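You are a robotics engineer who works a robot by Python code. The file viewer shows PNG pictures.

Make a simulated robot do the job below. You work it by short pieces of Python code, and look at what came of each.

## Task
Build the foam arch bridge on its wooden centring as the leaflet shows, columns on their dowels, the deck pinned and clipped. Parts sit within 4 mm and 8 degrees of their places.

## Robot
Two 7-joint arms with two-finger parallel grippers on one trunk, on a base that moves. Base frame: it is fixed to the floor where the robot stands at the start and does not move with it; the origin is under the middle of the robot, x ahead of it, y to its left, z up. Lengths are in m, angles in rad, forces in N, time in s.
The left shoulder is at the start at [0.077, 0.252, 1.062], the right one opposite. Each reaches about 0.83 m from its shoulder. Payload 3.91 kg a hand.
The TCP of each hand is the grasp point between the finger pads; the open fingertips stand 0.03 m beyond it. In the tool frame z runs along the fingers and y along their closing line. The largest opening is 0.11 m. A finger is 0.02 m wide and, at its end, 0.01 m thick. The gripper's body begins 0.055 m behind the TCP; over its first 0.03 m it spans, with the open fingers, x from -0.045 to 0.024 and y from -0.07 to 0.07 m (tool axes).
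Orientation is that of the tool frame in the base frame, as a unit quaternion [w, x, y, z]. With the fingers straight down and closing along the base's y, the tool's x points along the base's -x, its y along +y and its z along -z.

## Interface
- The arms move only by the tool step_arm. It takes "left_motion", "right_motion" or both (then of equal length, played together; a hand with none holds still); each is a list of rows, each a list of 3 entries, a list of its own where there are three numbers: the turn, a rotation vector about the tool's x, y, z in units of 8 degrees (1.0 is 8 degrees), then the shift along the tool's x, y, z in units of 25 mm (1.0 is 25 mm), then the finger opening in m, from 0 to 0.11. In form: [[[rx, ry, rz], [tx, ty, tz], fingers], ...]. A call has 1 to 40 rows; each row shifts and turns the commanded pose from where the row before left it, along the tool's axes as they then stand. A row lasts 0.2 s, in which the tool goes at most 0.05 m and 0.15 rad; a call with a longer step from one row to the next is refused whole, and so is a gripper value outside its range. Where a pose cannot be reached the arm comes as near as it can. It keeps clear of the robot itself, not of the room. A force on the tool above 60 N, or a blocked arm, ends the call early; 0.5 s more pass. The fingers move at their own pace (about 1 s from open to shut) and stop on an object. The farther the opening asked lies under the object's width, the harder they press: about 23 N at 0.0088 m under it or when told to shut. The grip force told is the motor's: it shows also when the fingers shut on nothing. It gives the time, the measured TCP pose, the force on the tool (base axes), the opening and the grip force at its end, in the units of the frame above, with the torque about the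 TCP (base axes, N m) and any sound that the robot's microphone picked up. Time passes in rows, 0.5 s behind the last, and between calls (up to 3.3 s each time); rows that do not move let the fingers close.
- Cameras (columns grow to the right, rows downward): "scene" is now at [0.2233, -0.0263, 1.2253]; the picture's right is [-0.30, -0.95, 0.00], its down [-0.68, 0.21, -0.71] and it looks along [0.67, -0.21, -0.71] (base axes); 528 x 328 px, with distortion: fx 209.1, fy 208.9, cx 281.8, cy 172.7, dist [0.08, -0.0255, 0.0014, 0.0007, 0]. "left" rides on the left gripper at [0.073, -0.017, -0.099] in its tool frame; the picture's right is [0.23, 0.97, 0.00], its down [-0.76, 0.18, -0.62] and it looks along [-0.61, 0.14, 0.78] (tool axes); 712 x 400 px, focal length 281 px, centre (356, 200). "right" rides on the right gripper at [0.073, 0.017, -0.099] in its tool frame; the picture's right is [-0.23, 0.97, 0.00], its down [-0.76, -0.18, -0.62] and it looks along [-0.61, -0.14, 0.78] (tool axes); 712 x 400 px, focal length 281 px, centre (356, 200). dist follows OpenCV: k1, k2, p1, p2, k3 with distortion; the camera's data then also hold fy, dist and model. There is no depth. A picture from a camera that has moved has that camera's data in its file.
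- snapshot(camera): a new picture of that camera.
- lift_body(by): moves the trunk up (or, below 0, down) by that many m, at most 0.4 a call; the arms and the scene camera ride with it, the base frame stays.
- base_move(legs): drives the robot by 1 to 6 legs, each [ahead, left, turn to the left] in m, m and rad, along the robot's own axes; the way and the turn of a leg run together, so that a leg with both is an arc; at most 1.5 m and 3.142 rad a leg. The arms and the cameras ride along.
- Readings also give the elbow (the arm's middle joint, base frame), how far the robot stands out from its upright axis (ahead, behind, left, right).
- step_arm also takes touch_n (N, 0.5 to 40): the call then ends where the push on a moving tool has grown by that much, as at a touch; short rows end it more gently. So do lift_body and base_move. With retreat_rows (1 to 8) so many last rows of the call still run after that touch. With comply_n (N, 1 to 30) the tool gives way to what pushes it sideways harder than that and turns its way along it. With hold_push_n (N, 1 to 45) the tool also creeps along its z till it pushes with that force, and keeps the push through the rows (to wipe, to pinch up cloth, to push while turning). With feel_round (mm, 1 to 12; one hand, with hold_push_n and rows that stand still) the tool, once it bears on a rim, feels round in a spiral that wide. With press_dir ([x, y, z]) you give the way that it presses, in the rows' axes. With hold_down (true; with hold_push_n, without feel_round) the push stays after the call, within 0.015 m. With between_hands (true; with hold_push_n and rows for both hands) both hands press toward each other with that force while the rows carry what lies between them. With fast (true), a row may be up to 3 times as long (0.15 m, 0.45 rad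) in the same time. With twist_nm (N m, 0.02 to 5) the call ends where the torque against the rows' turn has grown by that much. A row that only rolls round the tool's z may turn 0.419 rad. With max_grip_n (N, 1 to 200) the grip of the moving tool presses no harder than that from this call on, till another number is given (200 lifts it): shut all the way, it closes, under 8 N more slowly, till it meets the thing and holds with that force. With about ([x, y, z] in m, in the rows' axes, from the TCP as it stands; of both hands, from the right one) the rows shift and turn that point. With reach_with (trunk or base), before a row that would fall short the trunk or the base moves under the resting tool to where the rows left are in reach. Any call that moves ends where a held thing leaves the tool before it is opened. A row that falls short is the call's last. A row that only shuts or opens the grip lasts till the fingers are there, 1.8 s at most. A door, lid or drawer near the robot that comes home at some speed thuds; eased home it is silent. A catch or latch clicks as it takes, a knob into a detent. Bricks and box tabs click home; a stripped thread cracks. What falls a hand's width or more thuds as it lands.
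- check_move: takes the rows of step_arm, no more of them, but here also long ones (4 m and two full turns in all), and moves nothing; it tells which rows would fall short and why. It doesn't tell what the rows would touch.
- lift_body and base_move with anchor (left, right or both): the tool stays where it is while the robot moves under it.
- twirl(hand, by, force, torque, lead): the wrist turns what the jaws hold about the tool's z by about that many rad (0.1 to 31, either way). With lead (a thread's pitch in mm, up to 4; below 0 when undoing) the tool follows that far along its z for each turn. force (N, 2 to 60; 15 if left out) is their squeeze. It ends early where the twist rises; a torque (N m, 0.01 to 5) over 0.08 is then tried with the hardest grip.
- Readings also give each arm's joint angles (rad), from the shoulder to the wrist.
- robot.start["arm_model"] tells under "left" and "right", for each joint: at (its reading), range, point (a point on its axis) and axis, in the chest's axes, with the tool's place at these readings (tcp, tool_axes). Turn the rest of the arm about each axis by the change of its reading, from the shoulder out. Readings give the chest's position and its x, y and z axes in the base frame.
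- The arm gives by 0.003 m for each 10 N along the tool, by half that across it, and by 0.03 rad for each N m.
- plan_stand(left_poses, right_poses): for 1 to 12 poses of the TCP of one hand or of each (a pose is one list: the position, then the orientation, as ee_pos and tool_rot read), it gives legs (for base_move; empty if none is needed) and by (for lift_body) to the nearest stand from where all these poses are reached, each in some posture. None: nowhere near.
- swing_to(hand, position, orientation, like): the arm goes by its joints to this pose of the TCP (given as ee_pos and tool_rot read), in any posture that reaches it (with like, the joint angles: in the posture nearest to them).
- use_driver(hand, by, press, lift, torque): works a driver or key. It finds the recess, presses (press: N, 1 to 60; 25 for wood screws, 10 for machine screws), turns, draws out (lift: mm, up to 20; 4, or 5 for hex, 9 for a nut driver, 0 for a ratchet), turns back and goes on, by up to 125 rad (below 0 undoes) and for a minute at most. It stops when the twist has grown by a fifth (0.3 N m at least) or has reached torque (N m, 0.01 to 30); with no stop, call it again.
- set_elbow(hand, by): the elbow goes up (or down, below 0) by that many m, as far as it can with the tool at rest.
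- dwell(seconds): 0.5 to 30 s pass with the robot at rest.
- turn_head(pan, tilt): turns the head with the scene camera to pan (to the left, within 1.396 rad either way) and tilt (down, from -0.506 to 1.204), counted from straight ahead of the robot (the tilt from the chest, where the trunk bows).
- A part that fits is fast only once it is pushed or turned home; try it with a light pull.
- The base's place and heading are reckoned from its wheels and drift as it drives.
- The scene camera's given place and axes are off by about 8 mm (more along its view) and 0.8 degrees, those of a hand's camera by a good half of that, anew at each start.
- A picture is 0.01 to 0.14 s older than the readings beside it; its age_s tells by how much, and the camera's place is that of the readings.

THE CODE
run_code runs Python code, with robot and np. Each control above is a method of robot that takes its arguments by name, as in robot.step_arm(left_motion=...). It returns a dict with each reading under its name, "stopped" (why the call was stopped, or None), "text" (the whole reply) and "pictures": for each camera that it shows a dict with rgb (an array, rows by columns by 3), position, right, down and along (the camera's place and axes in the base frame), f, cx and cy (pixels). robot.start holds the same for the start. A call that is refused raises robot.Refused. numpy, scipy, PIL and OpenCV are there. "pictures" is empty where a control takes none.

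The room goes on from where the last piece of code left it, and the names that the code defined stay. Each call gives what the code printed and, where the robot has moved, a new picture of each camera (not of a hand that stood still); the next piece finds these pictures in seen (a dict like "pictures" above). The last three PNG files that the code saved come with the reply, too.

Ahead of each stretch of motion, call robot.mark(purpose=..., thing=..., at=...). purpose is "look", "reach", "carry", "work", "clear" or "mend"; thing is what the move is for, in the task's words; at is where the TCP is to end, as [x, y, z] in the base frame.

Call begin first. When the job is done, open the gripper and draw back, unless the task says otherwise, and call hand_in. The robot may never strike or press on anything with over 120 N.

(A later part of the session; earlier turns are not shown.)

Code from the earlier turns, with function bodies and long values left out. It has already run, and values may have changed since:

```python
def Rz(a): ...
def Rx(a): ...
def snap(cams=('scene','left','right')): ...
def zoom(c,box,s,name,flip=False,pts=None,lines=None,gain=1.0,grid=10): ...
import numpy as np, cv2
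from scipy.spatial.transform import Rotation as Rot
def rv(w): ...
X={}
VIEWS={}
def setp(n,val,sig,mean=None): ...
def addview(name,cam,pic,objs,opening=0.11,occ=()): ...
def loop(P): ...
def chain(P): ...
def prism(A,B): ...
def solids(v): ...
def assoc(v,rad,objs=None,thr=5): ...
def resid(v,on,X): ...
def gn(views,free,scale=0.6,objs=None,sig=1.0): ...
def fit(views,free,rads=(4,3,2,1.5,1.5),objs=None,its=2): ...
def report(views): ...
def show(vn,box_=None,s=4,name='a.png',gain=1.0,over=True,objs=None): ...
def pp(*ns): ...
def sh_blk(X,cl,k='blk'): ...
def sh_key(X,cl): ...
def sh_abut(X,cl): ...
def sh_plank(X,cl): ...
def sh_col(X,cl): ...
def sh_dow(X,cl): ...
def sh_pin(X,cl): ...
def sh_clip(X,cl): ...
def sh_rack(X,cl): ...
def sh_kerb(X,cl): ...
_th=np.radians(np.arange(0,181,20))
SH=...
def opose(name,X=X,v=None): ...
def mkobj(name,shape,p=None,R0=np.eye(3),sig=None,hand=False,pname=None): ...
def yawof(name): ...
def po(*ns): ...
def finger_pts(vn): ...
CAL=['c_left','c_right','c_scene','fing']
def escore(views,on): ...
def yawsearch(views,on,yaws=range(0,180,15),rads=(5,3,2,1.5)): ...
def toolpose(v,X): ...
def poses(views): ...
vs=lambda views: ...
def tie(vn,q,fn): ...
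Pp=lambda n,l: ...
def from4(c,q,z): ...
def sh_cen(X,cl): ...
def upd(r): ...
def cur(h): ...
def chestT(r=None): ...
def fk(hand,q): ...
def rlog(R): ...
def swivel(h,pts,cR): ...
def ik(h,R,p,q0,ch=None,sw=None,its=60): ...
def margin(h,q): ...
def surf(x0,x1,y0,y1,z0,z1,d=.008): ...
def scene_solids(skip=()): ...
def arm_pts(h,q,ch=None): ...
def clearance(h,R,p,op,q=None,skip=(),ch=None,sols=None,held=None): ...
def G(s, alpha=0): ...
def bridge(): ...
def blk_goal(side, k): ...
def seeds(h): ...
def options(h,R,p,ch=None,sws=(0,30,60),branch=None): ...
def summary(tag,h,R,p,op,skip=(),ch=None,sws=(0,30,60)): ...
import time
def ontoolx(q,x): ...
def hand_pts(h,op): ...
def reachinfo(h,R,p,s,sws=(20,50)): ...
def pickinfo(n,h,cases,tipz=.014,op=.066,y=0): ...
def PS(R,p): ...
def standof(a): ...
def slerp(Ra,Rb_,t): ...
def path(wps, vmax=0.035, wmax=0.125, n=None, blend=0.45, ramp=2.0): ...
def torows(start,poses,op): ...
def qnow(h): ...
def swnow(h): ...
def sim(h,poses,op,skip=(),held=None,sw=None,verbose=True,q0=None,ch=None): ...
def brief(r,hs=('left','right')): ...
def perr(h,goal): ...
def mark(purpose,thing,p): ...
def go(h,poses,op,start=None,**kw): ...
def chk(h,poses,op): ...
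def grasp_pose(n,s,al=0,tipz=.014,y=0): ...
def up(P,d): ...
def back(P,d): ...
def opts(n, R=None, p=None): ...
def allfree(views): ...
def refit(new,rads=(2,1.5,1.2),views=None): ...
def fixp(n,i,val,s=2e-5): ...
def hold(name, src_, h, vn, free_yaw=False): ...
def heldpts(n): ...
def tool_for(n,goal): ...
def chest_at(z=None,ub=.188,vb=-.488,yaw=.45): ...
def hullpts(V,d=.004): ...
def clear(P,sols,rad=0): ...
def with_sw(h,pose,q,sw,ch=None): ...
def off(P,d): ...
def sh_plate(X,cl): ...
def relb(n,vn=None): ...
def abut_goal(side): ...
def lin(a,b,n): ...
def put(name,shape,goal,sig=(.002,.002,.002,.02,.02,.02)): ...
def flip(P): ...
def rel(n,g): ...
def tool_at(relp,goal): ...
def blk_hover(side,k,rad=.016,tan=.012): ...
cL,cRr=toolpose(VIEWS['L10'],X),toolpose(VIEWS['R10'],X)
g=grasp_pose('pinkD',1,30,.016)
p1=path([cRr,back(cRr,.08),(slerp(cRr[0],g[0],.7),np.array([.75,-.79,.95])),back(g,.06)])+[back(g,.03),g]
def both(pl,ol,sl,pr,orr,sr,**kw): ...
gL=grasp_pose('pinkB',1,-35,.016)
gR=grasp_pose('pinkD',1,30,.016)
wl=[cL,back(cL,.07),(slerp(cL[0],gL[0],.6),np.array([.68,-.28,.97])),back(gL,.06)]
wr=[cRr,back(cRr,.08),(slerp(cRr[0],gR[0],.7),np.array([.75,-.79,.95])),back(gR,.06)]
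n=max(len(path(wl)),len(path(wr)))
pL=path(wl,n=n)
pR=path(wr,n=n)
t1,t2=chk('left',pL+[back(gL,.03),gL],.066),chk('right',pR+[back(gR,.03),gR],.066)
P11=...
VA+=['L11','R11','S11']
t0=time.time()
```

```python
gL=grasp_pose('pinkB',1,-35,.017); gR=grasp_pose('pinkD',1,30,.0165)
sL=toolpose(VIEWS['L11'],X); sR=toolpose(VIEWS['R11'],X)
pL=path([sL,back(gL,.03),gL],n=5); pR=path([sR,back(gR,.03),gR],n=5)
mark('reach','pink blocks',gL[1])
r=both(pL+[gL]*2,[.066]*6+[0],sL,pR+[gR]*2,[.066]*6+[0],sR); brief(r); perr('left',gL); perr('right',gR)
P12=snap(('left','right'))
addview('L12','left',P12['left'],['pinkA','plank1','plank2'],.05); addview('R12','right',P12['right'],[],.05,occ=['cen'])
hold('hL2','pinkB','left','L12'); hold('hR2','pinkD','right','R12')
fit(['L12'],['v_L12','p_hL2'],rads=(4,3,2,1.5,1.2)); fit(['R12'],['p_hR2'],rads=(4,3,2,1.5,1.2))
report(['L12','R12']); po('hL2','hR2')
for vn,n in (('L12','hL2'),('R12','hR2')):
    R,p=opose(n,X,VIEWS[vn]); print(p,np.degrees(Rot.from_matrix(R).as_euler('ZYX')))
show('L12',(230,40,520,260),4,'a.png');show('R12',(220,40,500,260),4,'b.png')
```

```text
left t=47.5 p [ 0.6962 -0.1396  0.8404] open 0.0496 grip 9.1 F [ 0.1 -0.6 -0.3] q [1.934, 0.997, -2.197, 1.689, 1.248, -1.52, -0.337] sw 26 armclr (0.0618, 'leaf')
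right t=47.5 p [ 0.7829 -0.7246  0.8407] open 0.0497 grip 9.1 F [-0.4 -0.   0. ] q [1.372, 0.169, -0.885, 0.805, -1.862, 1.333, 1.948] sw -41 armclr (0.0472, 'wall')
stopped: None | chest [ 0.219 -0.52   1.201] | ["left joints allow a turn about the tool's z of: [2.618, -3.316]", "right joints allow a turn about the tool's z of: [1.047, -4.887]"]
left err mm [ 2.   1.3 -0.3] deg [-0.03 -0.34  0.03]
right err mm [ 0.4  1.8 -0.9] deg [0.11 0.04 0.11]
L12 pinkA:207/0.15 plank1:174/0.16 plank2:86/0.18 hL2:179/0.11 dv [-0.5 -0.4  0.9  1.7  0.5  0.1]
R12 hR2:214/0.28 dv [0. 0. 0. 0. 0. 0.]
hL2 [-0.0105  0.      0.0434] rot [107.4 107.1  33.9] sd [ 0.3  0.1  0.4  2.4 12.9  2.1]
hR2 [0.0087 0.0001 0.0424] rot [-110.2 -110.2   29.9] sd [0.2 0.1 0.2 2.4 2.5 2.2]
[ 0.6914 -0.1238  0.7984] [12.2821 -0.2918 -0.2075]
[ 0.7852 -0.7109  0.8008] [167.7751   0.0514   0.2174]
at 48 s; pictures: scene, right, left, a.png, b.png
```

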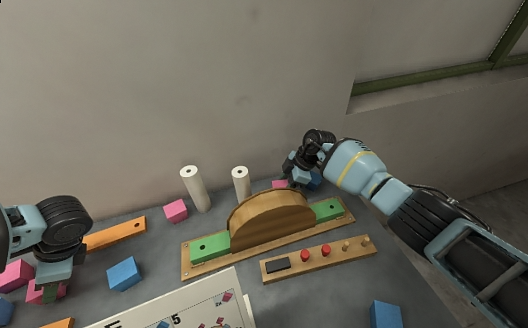

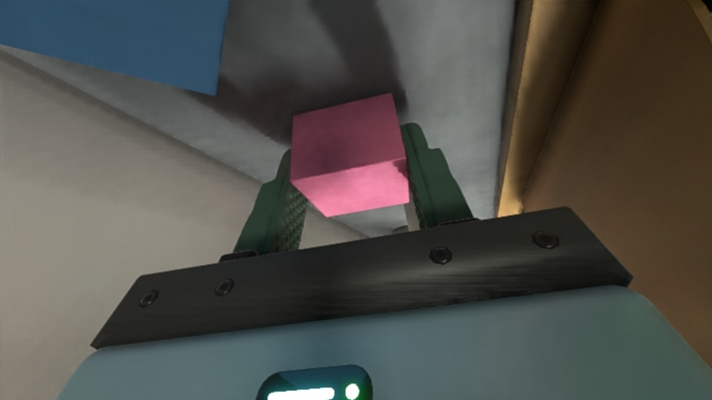

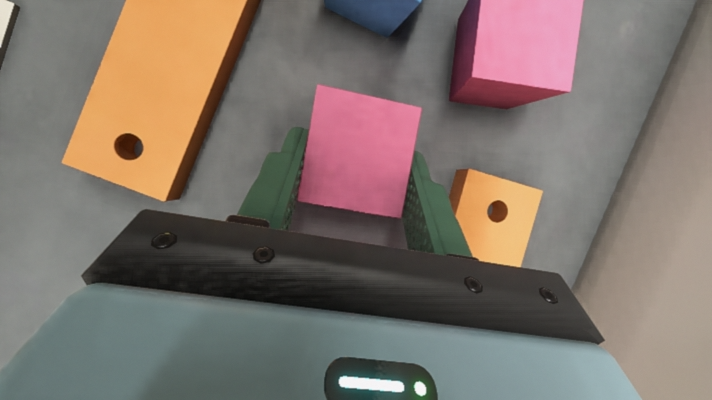

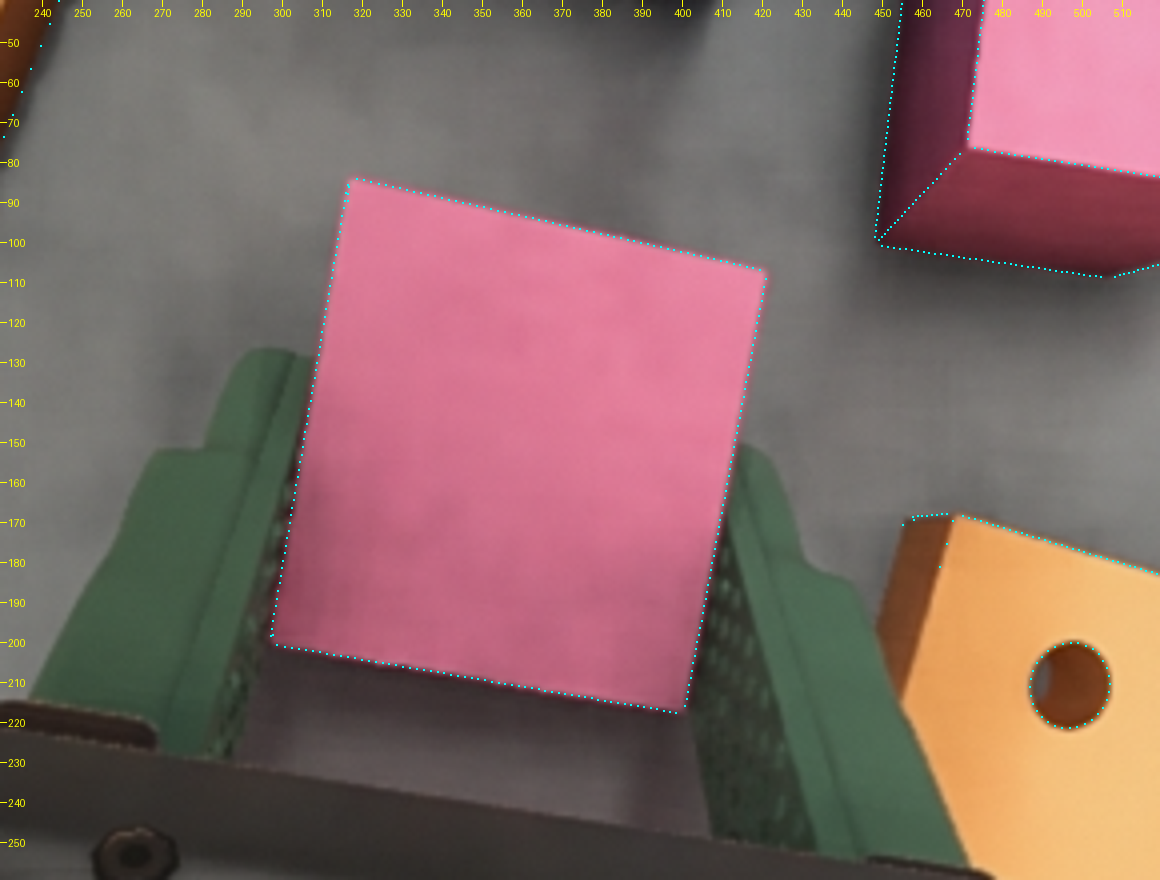

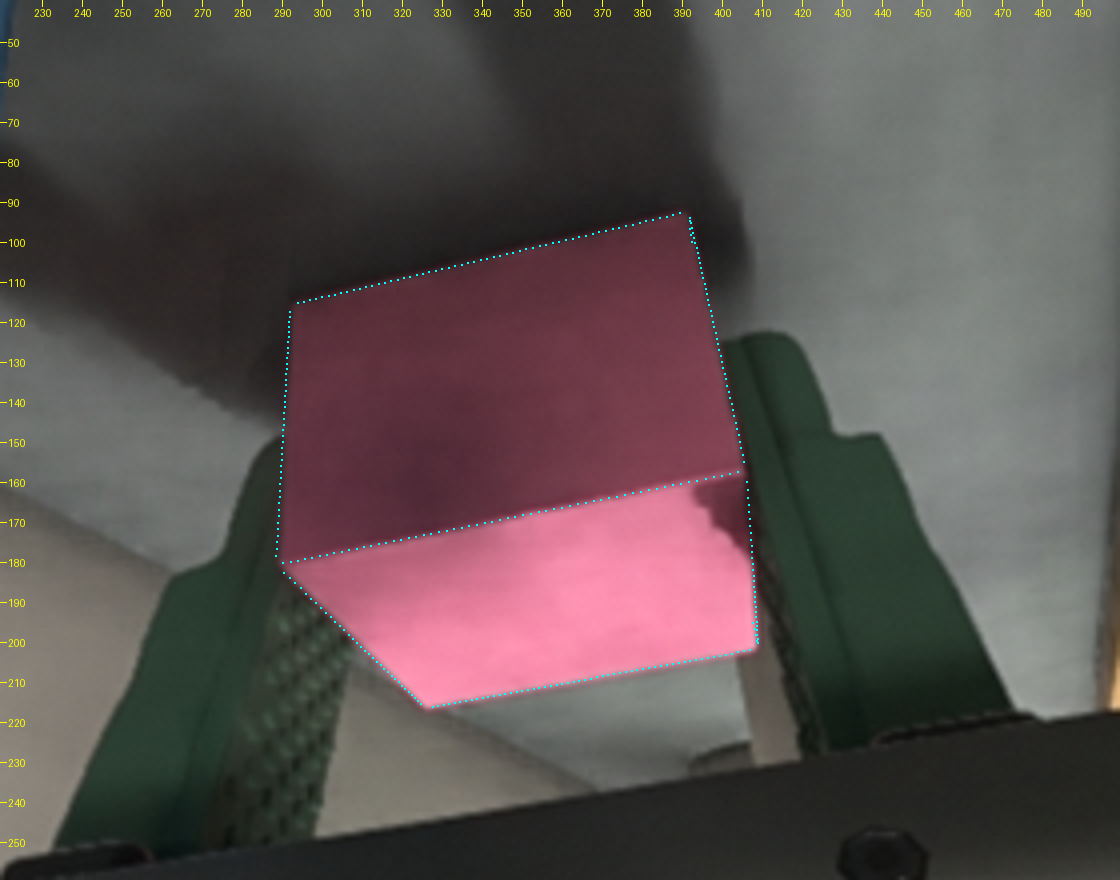

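```python
def spinpath(R0,R1,pts,spin,ts):
    # lean changes smoothly while the tool rolls by about `spin` round its own z
    z0,z1=R0[:,2],R1[:,2]; ax=np.cross(z0,z1); a=np.arctan2(np.linalg.norm(ax),z0@z1); w=ax/(np.linalg.norm(ax)+1e-12)*a
    D=(rv(w)@R0).T@R1; ph=np.arctan2(D[1,0],D[0,0]); ph+=2*np.pi*np.round((spin-ph)/(2*np.pi))
    return [(rv(w*t)@R0@Rz(ph*t),np.array(p,float)) for p,t in zip(pts,ts)]
cL,cRr=toolpose(VIEWS['L12'],X),toolpose(VIEWS['R12'],X)
tL=tool_for('hL2',blk_goal(1,0)); tR=tool_for('hR2',blk_goal(-1,0))
hL=off(tL,blk_hover(1,0,.012,.009)); hR=off(tR,blk_hover(-1,0,.012,.009))
wl=[cL,up(cL,.06),(slerp(cL[0],tL[0],.55),np.array([.675,-.30,.97])),off(hL,[0,.035,.035]),hL]
wr=[cRr,off(cRr,[-.005,-.015,.06])]+spinpath(cRr[0],tR[0],[(.73,-.80,.96),(.69,-.825,.955),hR[1]+[0,-.035,.035]],-np.pi,(.25,.62,1))+[hR]
pR=path(wr,wmax=.14); pL=path(wl,n=len(pR)); print(len(pR))
sim('left',pL[2:],.05,held=heldpts('hL2')); sim('right',pR[2:],.05,held=heldpts('hR2')); t1,t2=chk('left',pL+[tL],0),chk('right',pR+[tR],0); print(t1,t2)
```

```text
29
left 27 rows sw None fing 17 cen@26 body 57 blueM@0 cam 49 blueM@26 held 5 cen@26 arm 40 leaf@26 | ikerr 0.0000 end q [ 1.75  0.94 -1.88  1.97  1.67 -0.46 -0.53] swivel 11 minmargin j3 0.38
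right 27 rows sw None fing 15 cen@26 body 35 cen@0 cam 73 wall@10 held 5 cen@26 arm 56 wall@0 | ikerr 0.0001 end q [ 1.08  0.58 -0.65  1.36 -1.47  1.53 -1.36] swivel -39 minmargin j6 0.41
every row is in reach every row is in reach
at 48 s; pictures: scene
```

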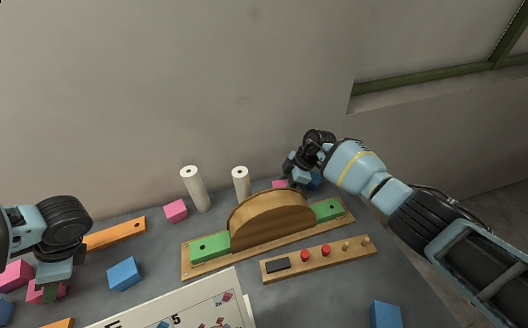

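```python
mark('carry','pink blocks',tL[1]); r=both(pL,0,cL,pR,0,cRr); brief(r); perr('left',hL); perr('right',hR)
P13=snap()
addview('L13','left',P13['left'],['hL2','plate','abL','col1','col2','rack'],.05,occ=['cen','leaf']); addview('R13','right',P13['right'],['hR2','cen','abR','plate'],.05)
for vn,hn in (('L13','hL2'),('R13','hR2')): fit([vn],['v_'+vn,'p_'+hn],rads=(4,3,2,1.5,1.2))
report(['L13','R13'])
def relg(n,vn,goal):
    R,p=opose(n,X,VIEWS[vn] if vn else None); D=goal[0].T@R
    if D[0,0]<0: D=D@Rz(np.pi)
    return 'depth,tang,rad mm',np.round(1000*goal[0].T@(p-goal[1]),1),'deg',np.round(np.degrees(rlog(D)),2)
print(relg('hL2','L13',blk_goal(1,0)),relg('hR2','R13',blk_goal(-1,0)))
show('L13',(100,0,620,260),3,'a.png',gain=1.2);show('R13',(100,0,620,260),3,'b.png',gain=1.2)
```

```text
left t=53.8 p [ 0.6545 -0.4824  0.8935] open 0.0496 grip 8.7 F [ 0.7 -0.5  0.2] q [1.73, 0.944, -1.854, 1.97, 1.667, -0.478, -0.532] sw 10 armclr (0.0386, 'leaf')
right t=53.8 p [ 0.6551 -0.803   0.8897] open 0.0495 grip 9.1 F [ 0.8  1.  -0.1] q [1.082, 0.576, -0.663, 1.342, -1.461, 1.529, -1.361] sw -39 armclr (0.0827, 'dow2')
stopped: None | chest [ 0.218 -0.52   1.202] | ["left joints allow a turn about the tool's z of: [2.443, -4.363]", "right joints allow a turn about the tool's z of: [4.363, -1.571]"]
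left err mm [ 0.4 -0.3  0.6] deg [-0.19 -0.24 -0.03]
right err mm [ 0.9 -0.9 -0.7] deg [0.24 0.35 0.25]
L13 hL2:173/0.25 plate:32/0.20 abL:109/0.27 col1:78/0.23 col2:55/0.38 rack:123/0.16 dv [ 1.4  0.4  0.3  0.3 -2.3  0.9]
R13 hR2:183/0.12 cen:245/0.43 abR:16/0.90 plate:6/0.83 dv [-1.   0.  -0.2  0.8 -0.5  1.2]
('depth,tang,rad mm', array([  0.1, -10.2,  12. ]), 'deg', array([-0.44,  0.06, -0.25])) ('depth,tang,rad mm', array([ 1.4,  8.9, 11.2]), 'deg', array([ 1.57,  0.16, -0.24]))
at 54 s; pictures: scene, right, left, a.png, b.png
```

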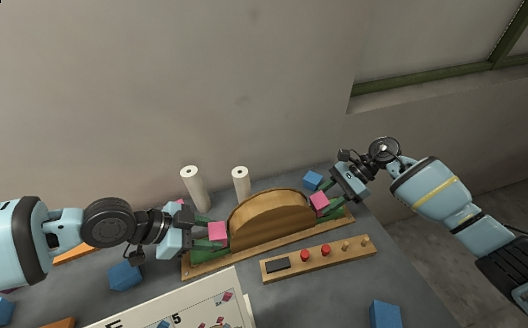

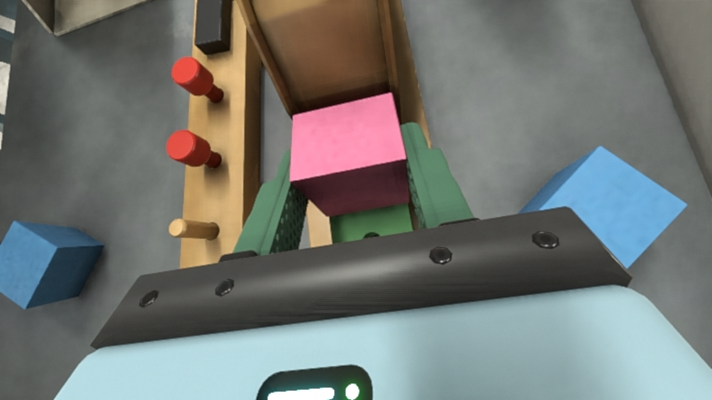

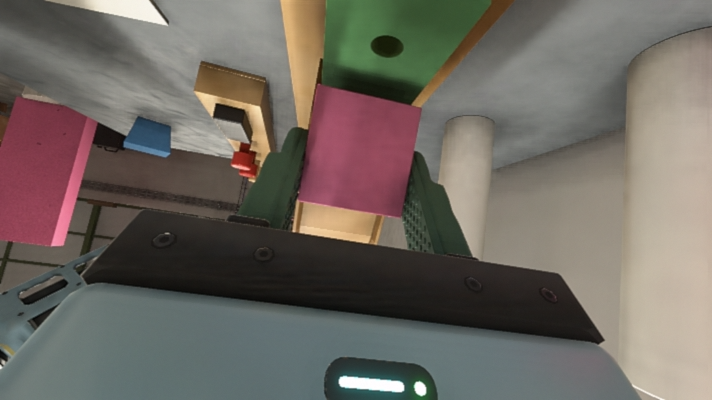

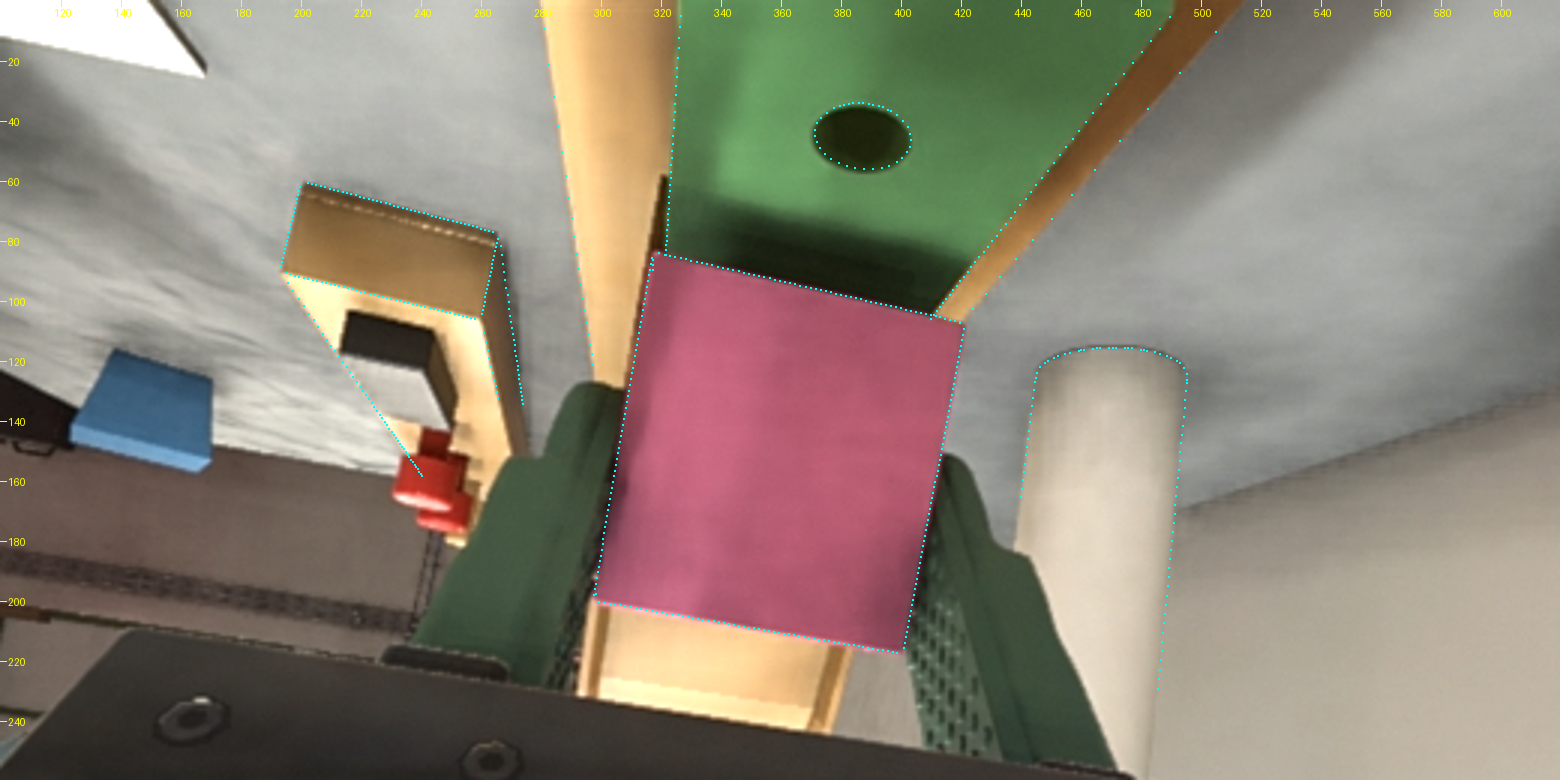

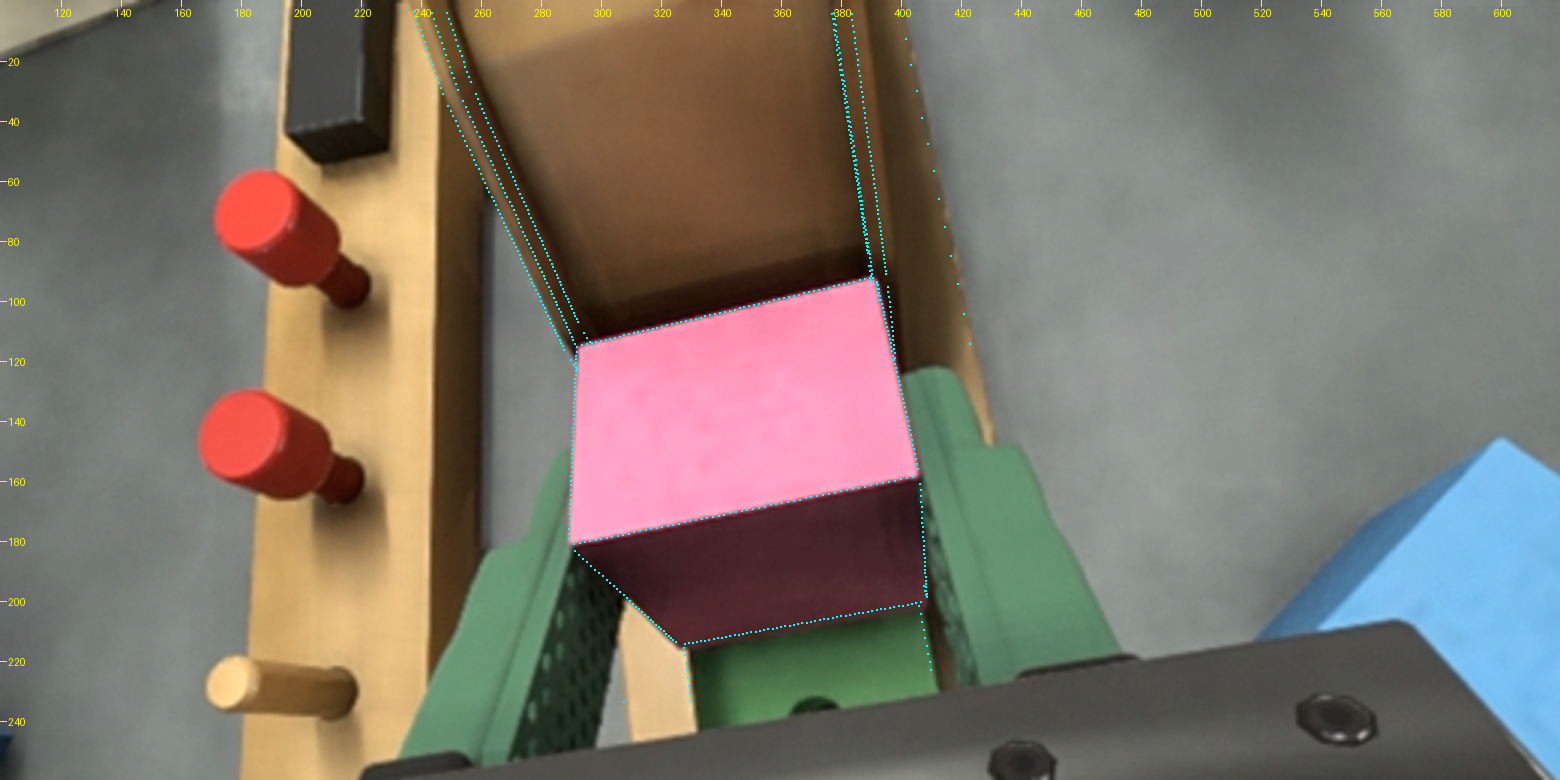

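```python
v=VIEWS['R13']; v['objs']=['hR2','rack','blueB','blueR','plate','clip']; v['occ']=['cen','abR']; X['v_R13'][:]=0
fit(['R13'],['v_R13','p_hR2'],rads=(5,3,2,1.5,1.2)); report(['R13'])
VIEWS['L13']['objs']+=['blueR','clip']
VA+=['L13','R13','L12']; refit(['L13','R13'])
pp(*CAL,'zt','blk','clip');report(['L13','R13'])
print(relg('hL2','L13',blk_goal(1,0)),relg('hR2','R13',blk_goal(-1,0)))
show('R13',(220,0,440,130),7,'a.png',gain=1.6,objs=['cen','hR2','plate']);show('L13',(280,190,410,250),10,'b.png',gain=1.0,objs=['cen'])
zoom(P13['right'],(220,0,440,130),7,'c.png',gain=1.8)
```

```text
R13 hR2:182/0.13 plate:14/0.34 rack:86/0.24 blueB:137/0.11 blueR:163/0.17 clip:75/0.41 dv [-1.9 -1.1 -0.4  0.1 -1.4  0.5]
c_left [   1.4    1.    -6.3    4.3  -10.1    6.6    0.  -500. ] +- [0.2 0.1 0.3 0.8 0.7 0.7 0.  0. ]
c_right [  -0.8    1.9   -3.9   -4.3   -0.9    0.3    0.  -500. ] +- [0.2 0.1 0.3 0.9 0.7 0.7 0.  0. ]
c_scene [   1.1    2.3    5.2    6.7   -0.9   -2.6    0.  -500. ] +- [0.7 0.8 0.6 1.5 1.4 1.3 0.  0. ]
fing [  9.6  55.9  29.9  22.9 -64.   25.2  46. ] +- [0.1 0.2 0.4 0.3 0.4 0.1 0.2]
zt [799.2] +- [0.3]
blk [19.8 26.8 39.1 25. ] +- [0.1 0.  0.1 0. ]
clip [11.5 29.6 12.4] +- [0.1 0.2 0.2]
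L13 hL2:174/0.29 plate:31/0.11 abL:110/0.15 col1:78/0.16 col2:57/0.25 rack:123/0.14 blueR:75/0.19 clip:69/0.37 dv [ 1.2  0.2  0.3 -0.7 -0.7 -0. ]
R13 hR2:180/0.12 plate:14/0.28 rack:84/0.14 blueB:138/0.10 blueR:164/0.17 clip:75/0.17 dv [-1.6 -0.7 -0.3  0.3 -0.9  0.4]
('depth,tang,rad mm', array([ -0.2, -10.3,  12.2]), 'deg', array([-0.11,  0.01, -0.15])) ('depth,tang,rad mm', array([ 0.6,  8.5, 12.3]), 'deg', array([ 1.46,  0.1 , -0.17]))
at 54 s; pictures: a.png, b.png, c.png
```

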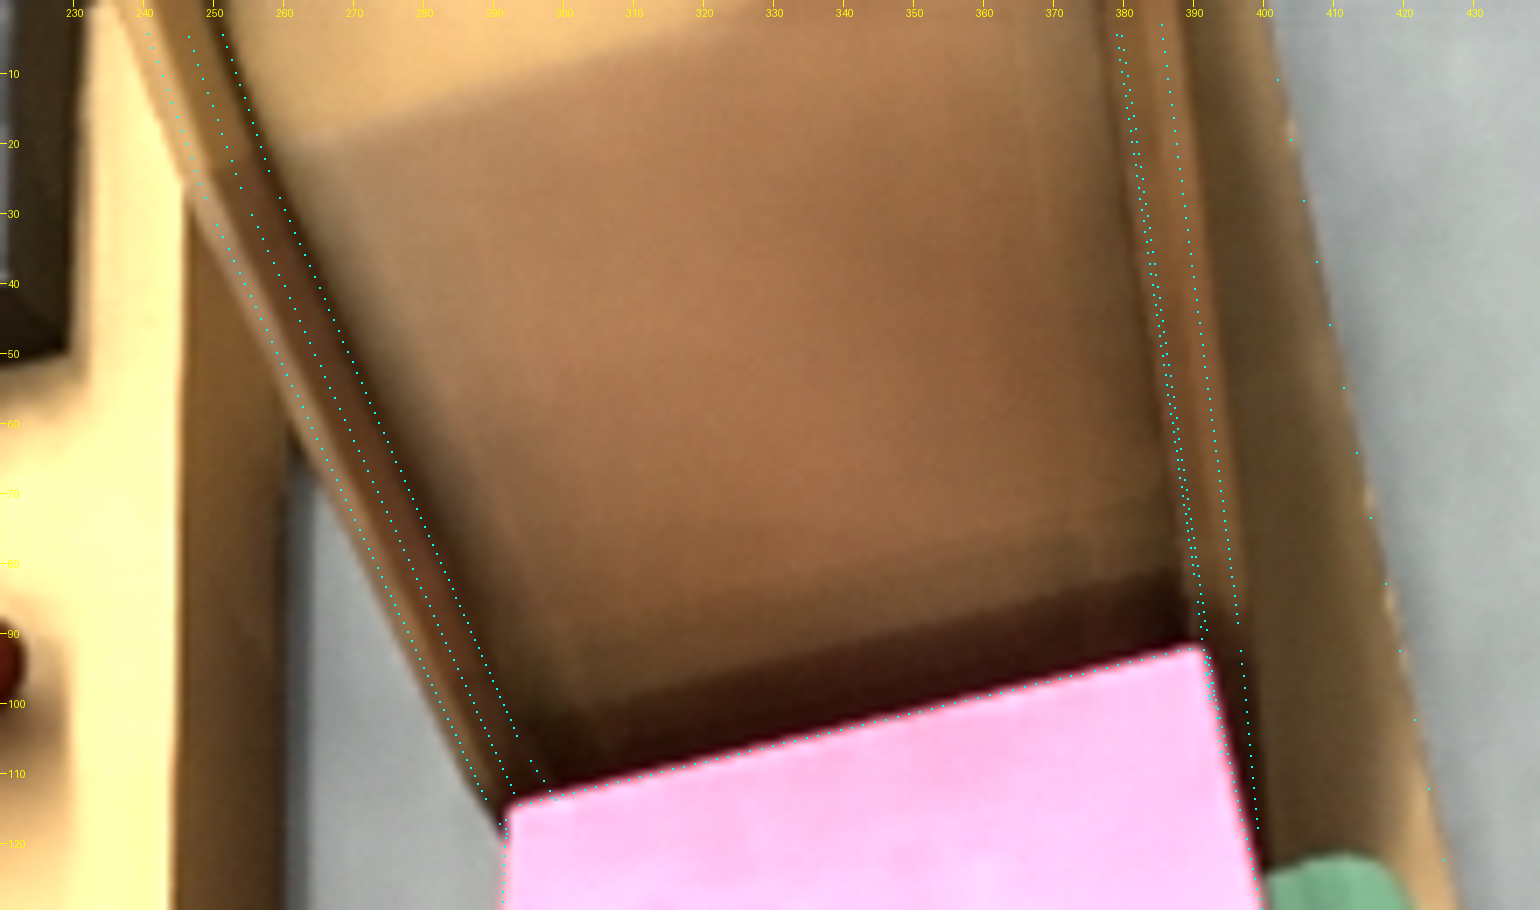

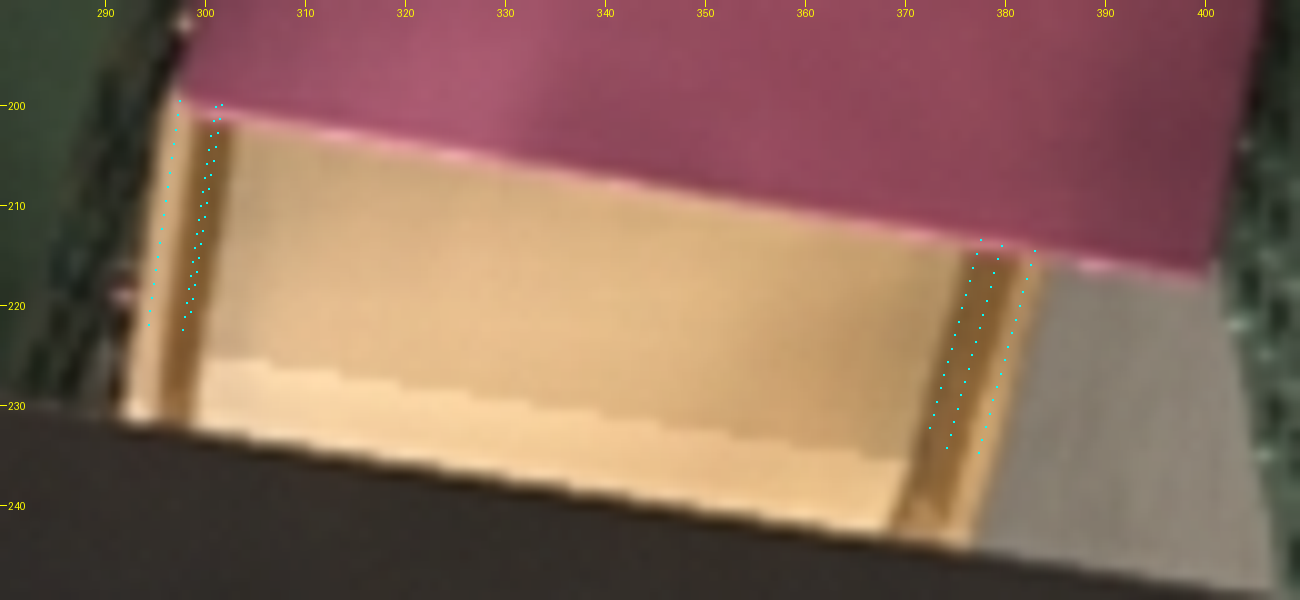

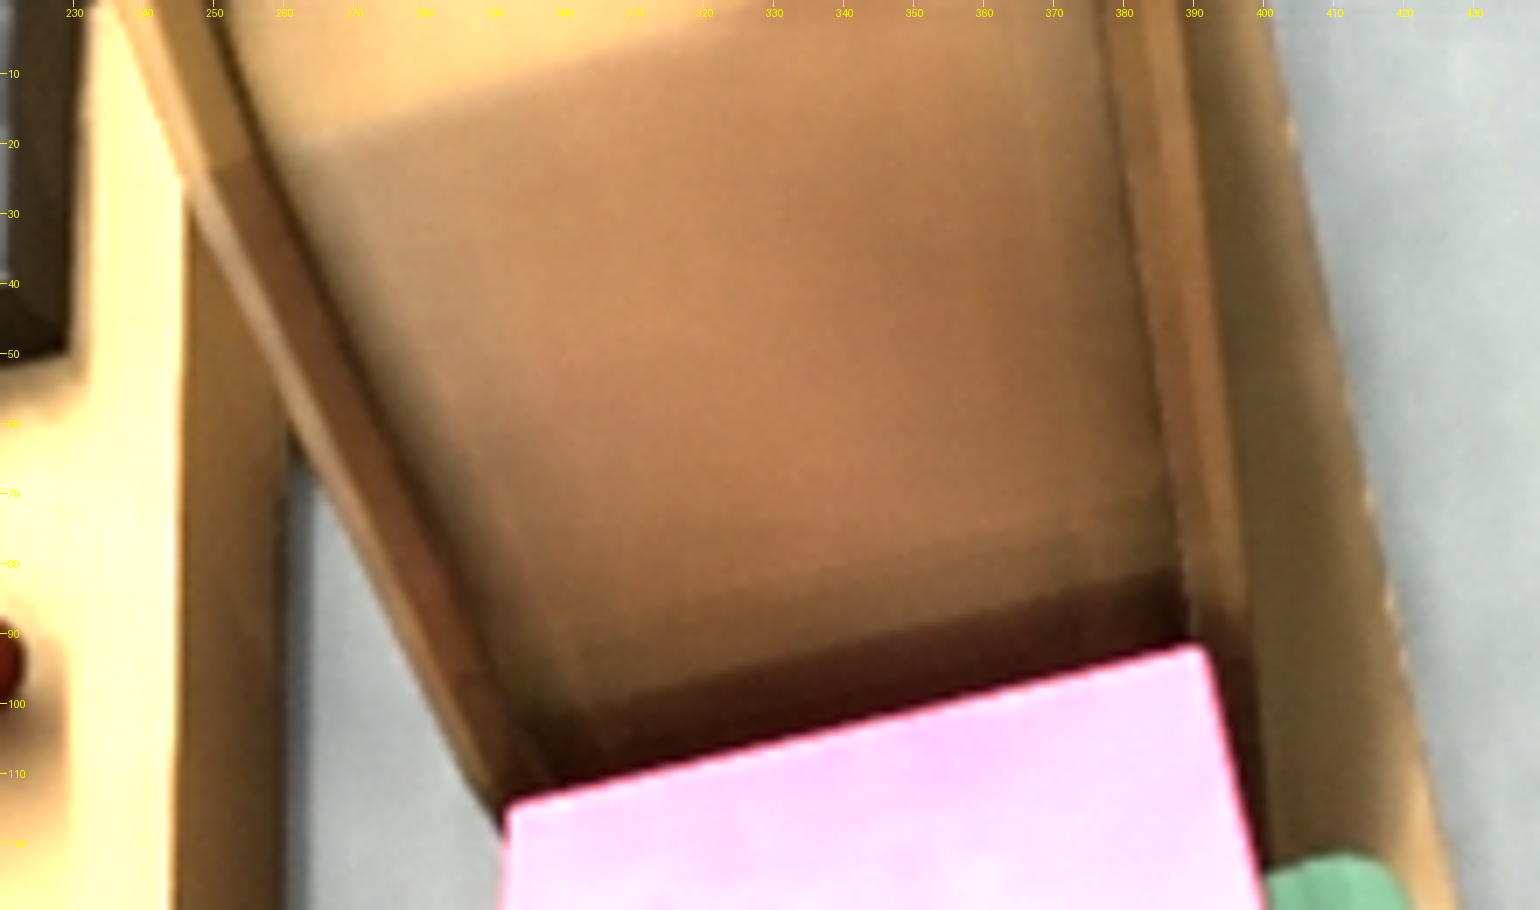

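```python
def sh_cen(X,cl):
    R,zc,wi,wo,Rc,wt=X['cen']; h=X['plate'][2]
    def poly(a,R): return np.array([[a,R,h]]+[[a,R*np.cos(t),zc+R*np.sin(t)] for t in _th]+[[a,-R,h]])
    segs=[];sol=[]
    for s in (1,-1):
        segs+=[loop(poly(s*wo,Rc)),chain(poly(s*wt,Rc)),chain(poly(s*wi,R))]; sol.append(np.concatenate([poly(s*wo,Rc),poly(s*wt,Rc),poly(s*wi,R)]))
        segs.append(np.array([[[-wi,s*R,h],[wi,s*R,h]]]))
    sol.append(np.concatenate([poly(wo,R),poly(-wo,R)]))
    return segs,sol
SH['cen']=(sh_cen,['cen','plate'])
setp('cen',[.115,.040,.0254,.0295,.1213,.0276],[.0002,.0005,.0003,.0003,.0005,.0003])
for vn in VA:
    if 'cen' in VIEWS[vn]['objs']: assoc(VIEWS[vn],1.0,['cen'])
for vn in ('L13','R13'): VIEWS[vn]['objs'].append('cen'); VIEWS[vn]['occ'].remove('cen')
refit(['L13','R13'],rads=(1.5,1.2)); pp('cen','abut','plate'); report(['L13','R13'])
print(relg('hL2','L13',blk_goal(1,0)),relg('hR2','R13',blk_goal(-1,0)))
def seat(h,hn,vn,side,k,thing,rad=.0003,touch=2.5):
    goal=blk_goal(side,k); Rh,ph=opose(hn,X,VIEWS[vn])
    if (goal[0].T@Rh)[0,0]<0: t=tool_for(hn,flip(goal))
    else: t=tool_for(hn,goal)
    c=toolpose(VIEWS[vn],X); R=goal[0]; bed=R@Rx(np.radians(side*10)).T@np.array([0,-side,0.])  # normal of the bed below
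    d=lambda r_,b:R[:,2]*r_+bed*b
    a=off(t,d(.007,.005)); b=off(t,d(rad,.003)); e=off(t,d(rad,-.002))
    mark('carry',thing,t[1])
    r=go(h,lin(c,a,2)+lin(a,b,2)+lin(b,e,3),0,start=c,touch_n=touch); brief(r,(h,)); return r
print(blk_goal(1,0)[0]@Rx(np.radians(10)).T@np.array([0,-1,0.]),blk_goal(-1,0)[0]@Rx(np.radians(-10)).T@np.array([0,1,0.]))
```

```text
cen [115.1  40.3  25.5  29.5 121.2  27.7] +- [0.2 0.3 0.1 0.1 0.2 0.1]
abut [25.  49.8 29.6 19.6  6.4] +- [0.  0.1 0.1 0.1 0. ]
plate [ 49.9 245.1  10.9  38.  237.    4. ] +- [0.1 0.1 0.2 0.  0.  0. ]
L13 hL2:174/0.28 plate:31/0.15 abL:111/0.15 col1:78/0.16 col2:57/0.24 rack:122/0.14 blueR:75/0.18 clip:70/0.37 cen:86/0.18 dv [ 1.2  0.2  0.3 -0.7 -0.7  0.3]
R13 hR2:180/0.11 cen:259/0.22 plate:14/0.29 rack:83/0.15 blueB:137/0.11 blueR:164/0.17 clip:76/0.13 dv [-1.5 -0.7 -0.3  0.5 -1.4  0.7]
('depth,tang,rad mm', array([-0.3, -9.8, 12.3]), 'deg', array([-0.  ,  0.02, -0.16])) ('depth,tang,rad mm', array([ 0.6,  8.1, 12.2]), 'deg', array([ 1.44,  0.11, -0.19]))
[ 0. -0.  1.] [-0.  0.  1.]
at 54 s; pictures: none, as the robot has not moved
```

```python
seat('left','hL2','L13',1,0,'pink block'); seat('right','hR2','R13',-1,0,'pink block')
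P14=snap()
addview('L14','left',P14['left'],['hL2','plate','abL','col1','col2','rack','blueR','cen'],.05,occ=['leaf']); addview('R14','right',P14['right'],['hR2','rack','blueB','blueR','plate','clip','cen'],.05,occ=['abR'])
for vn,hn in (('L14','hL2'),('R14','hR2')): fit([vn],['v_'+vn,'p_'+hn],rads=(4,3,2,1.5,1.2))
report(['L14','R14']); print(relg('hL2','L14',blk_goal(1,0)),relg('hR2','R14',blk_goal(-1,0)))
```

```text
left t=55.7 p [ 0.6556 -0.4926  0.885 ] open 0.0496 grip 8.8 F [-0.2  0.4  0.6] q [1.709, 0.904, -1.855, 1.941, 1.644, -0.464, -0.51] sw 10 armclr (0.0344, 'leaf')
stopped: stopped in row 7 (left hand): the force on the tool changed by as much as was asked; the commanded pose now lies on the row's line, as far along as the tool got | chest [ 0.218 -0.52   1.202] | ["left joints allow a turn about the tool's z of: [2.443, -4.363]", "stopped in row 7 (left hand): the force on the tool changed by as much as was asked; the commanded pose now lies on the row's line, as far along as the tool got"]
right t=57.5 p [ 0.6545 -0.7913  0.8845] open 0.0495 grip 8.4 F [-0.2 -0.1  1.2] q [1.073, 0.567, -0.679, 1.363, -1.487, 1.504, -1.344] sw -39 armclr (0.079, 'dow2')
stopped: stopped in row 6 (right hand): the force on the tool changed by as much as was asked; the commanded pose now lies on the row's line, as far along as the tool got | chest [ 0.218 -0.52   1.202] | ["right joints allow a turn about the tool's z of: [4.363, -1.571]", "stopped in row 6 (right hand): the force on the tool changed by as much as was asked; the commanded pose now lies on the row's line, as far along as the tool got"]
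L14 hL2:177/0.24 plate:30/0.24 abL:102/0.17 col1:61/0.22 col2:52/0.38 rack:123/0.14 blueR:76/0.18 cen:93/0.22 dv [ 0.4 -0.6  1.3  1.  -1.5 -0.3]
R14 hR2:212/0.29 rack:70/0.82 blueB:122/0.17 blueR:156/0.19 plate:2/0.75 clip:71/0.62 cen:151/0.67 dv [-0.3 -0.5  0.1  4.7  1.3  4. ]
('depth,tang,rad mm', array([-0.4, -1. ,  0. ]), 'deg', array([-0.45,  0.08,  0.15])) ('depth,tang,rad mm', array([1.2, 1.5, 1. ]), 'deg', array([-0.03,  0.2 , -0.35]))
at 57 s; pictures: scene, right, left
```

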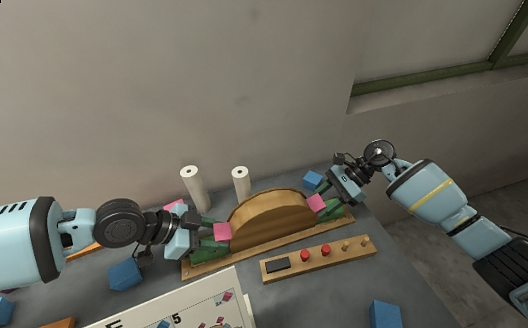

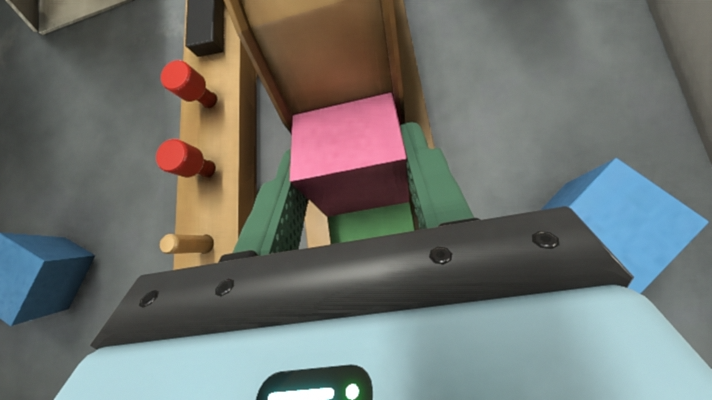

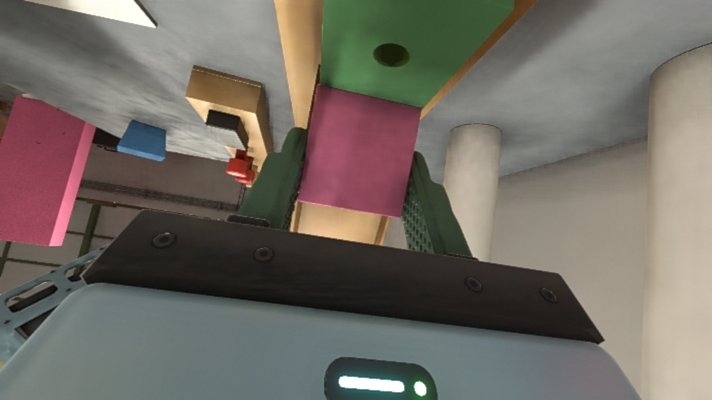

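```python
def locate(vn,hn=None,fine=('cen',),rads=(5,3,2,1.5,1.2)):
    v=VIEWS[vn]; X['v_'+vn][:]=0; v['obs']={}
    co=[o for o in v['objs'] if o not in fine]; fr=['v_'+vn]+(['p_'+hn] if hn else [])
    fit([vn],fr,rads=rads,objs=co); fit([vn],fr,rads=(1.2,1.2)); report([vn])
locate('R14','hR2'); print(relg('hR2','R14',blk_goal(-1,0)))
show('R14',(100,0,712,300),3,'a.png',gain=1.2)
```

```text
R14 hR2:213/0.26 rack:77/0.15 blueB:130/0.12 blueR:155/0.21 plate:13/0.69 clip:78/0.17 cen:272/0.24 dv [-1.7 -0.5  0.7  0.2 -3.1  0.5]
('depth,tang,rad mm', array([-0. ,  1.9,  1.1]), 'deg', array([-0.23,  0.08, -0.05]))
at 57 s; pictures: a.png
```

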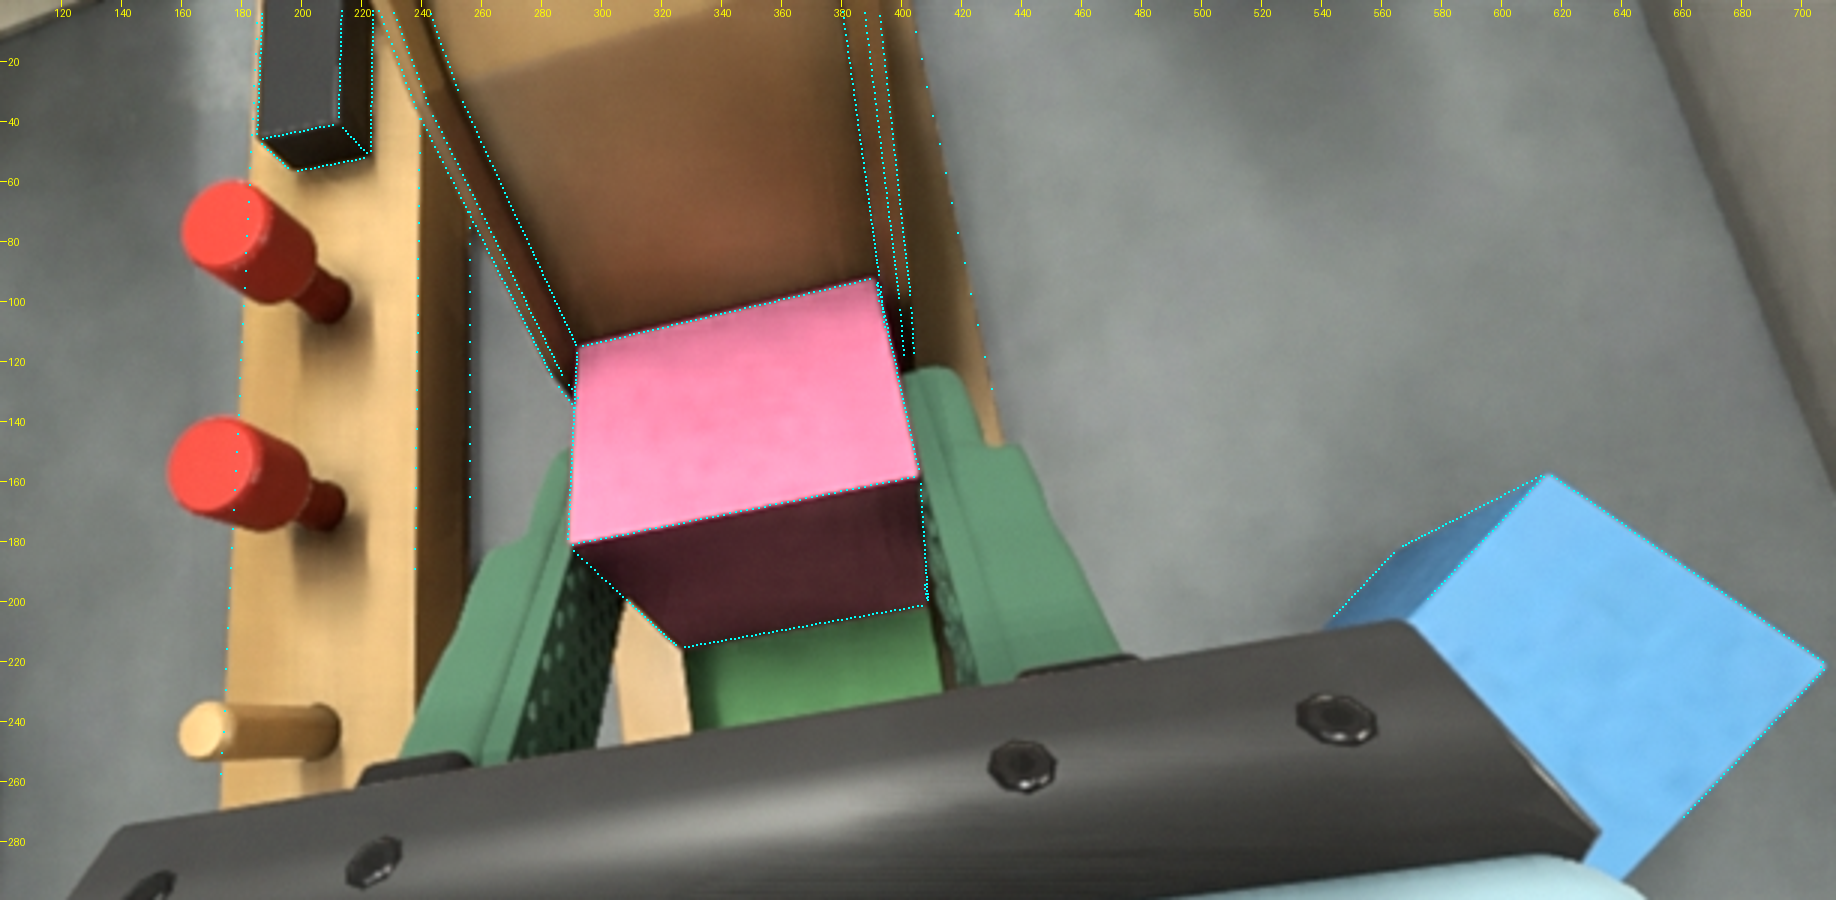

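```python
def prep(rgb,gam): 
    a=rgb.astype(np.float32)/255
    return cv2.GaussianBlur(a**gam*255,(0,0),0.5)
sv={k:X[k].copy() for k in X}
for gam in (1.0,1.6,2.2):
    for vn,hn in (('R12','hR2'),('L12','hL2'),('R13','hR2'),('R14','hR2'),('L13','hL2'),('L14','hL2'),('R5','hR1'),('R8','hR1'),('R9','hR1'),('L5','hL1'),('L8','hL1')):
        v=VIEWS[vn]; old=v['img']; oo=dict(v['obs']); v['img']=prep(v['pic']['rgb'],gam)
        for rad in (2,1.5,1.2):
            assoc(v,rad,[hn],thr=5 if gam==1 else 1.5)
            if gam>1: o=v['obs'][hn]; v['obs'][hn]=o[:4]+(np.ones(len(o[0])),)
            gn([vn],['p_'+hn],scale=.4,objs=[hn])
        print(gam,vn,np.round(1000*X['p_'+hn],1),'res %.2f'%np.median(np.abs(resid(v,hn,X))))
        v['img']=old; v['obs']=oo
        for k in sv: X[k]=sv[k].copy()
```

```text
1.0 R12 [ 8.7  0.  42.3 -0.2  4.7 -0.1] res 0.27
1.0 L12 [-10.5   0.   43.2   1.5  -3.   -1.5] res 0.11
1.0 R13 [ 9.2 -0.  42.5 -0.6 24.7  0.3] res 0.20
1.0 R14 [ 9.   0.  42.3 -0.7 18.5 -0.1] res 0.25
1.0 L13 [-10.7   0.1  43.6   0.7  -9.1   0.4] res 0.24
1.0 L14 [-10.6   0.   43.3   0.3 -11.4   0.2] res 0.24
1.0 R5 [-12.4  -0.1  38.8  -1.    0.   -0.5] res 0.11
1.0 R8 [-12.3  -0.1  39.1  -1.2   8.2   0.5] res 0.17
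1.0 R9 [-12.1  -0.1  39.1  -0.8  12.1   0.1] res 0.18
1.0 L5 [-5.7  0.  41.2  0.3 -7.2  0. ] res 0.16
1.0 L8 [-5.5  0.  41.5  1.   4.3  1.1] res 0.15
1.6 R12 [ 8.6 -0.  42.5 -0.5  6.3  0. ] res 0.29
1.6 L12 [-10.6   0.   43.5   1.6  -0.1  -1.3] res 0.10
1.6 R13 [ 8.9 -0.  42.4 -0.7 14.8  0.1] res 0.34
1.6 R14 [ 8.8 -0.  42.4 -0.7 13.9 -0. ] res 0.29
1.6 L13 [-10.7   0.1  43.9   0.9  -2.    0.3] res 0.27
1.6 L14 [-10.4   0.1  43.7   0.3  -0.2   0.4] res 0.21
1.6 R5 [-12.4  -0.1  38.9  -1.2   2.4  -0.2] res 0.12
1.6 R8 [-12.3  -0.1  39.3  -1.1  11.4   0.3] res 0.20
1.6 R9 [-12.2  -0.1  39.2  -0.9  13.4   0.2] res 0.18
1.6 L5 [-5.7  0.  41.3  0.5 -6.4  0.2] res 0.16
1.6 L8 [-5.7  0.  41.4  1.3 -2.9  0.5] res 0.16
2.2 R12 [ 8.5 -0.  42.7 -0.7  7.1 -0. ] res 0.29
2.2 L12 [-10.6   0.   43.8   1.8   2.5  -1.2] res 0.10
2.2 R13 [ 8.8 -0.  42.4 -0.8 11.4  0.1] res 0.29
2.2 R14 [ 8.7 -0.  42.4 -0.8 10.5 -0. ] res 0.31
2.2 L13 [-10.6   0.1  44.1   1.    2.7   0.3] res 0.28
2.2 L14 [-10.2   0.1  43.9   0.4   8.6   0.4] res 0.20
2.2 R5 [-12.4  -0.1  39.   -1.3   4.4  -0.1] res 0.13
2.2 R8 [-12.3  -0.1  39.2  -1.   10.9  -0. ] res 0.21
2.2 R9 [-12.3  -0.1  39.2  -1.   12.4   0.1] res 0.19
2.2 L5 [-5.7  0.1 41.4  0.6 -5.4  0.3] res 0.16
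2.2 L8 [-5.7  0.  41.4  1.2 -2.8 -0.1] res 0.20
at 57 s; pictures: none, as the robot has not moved
```

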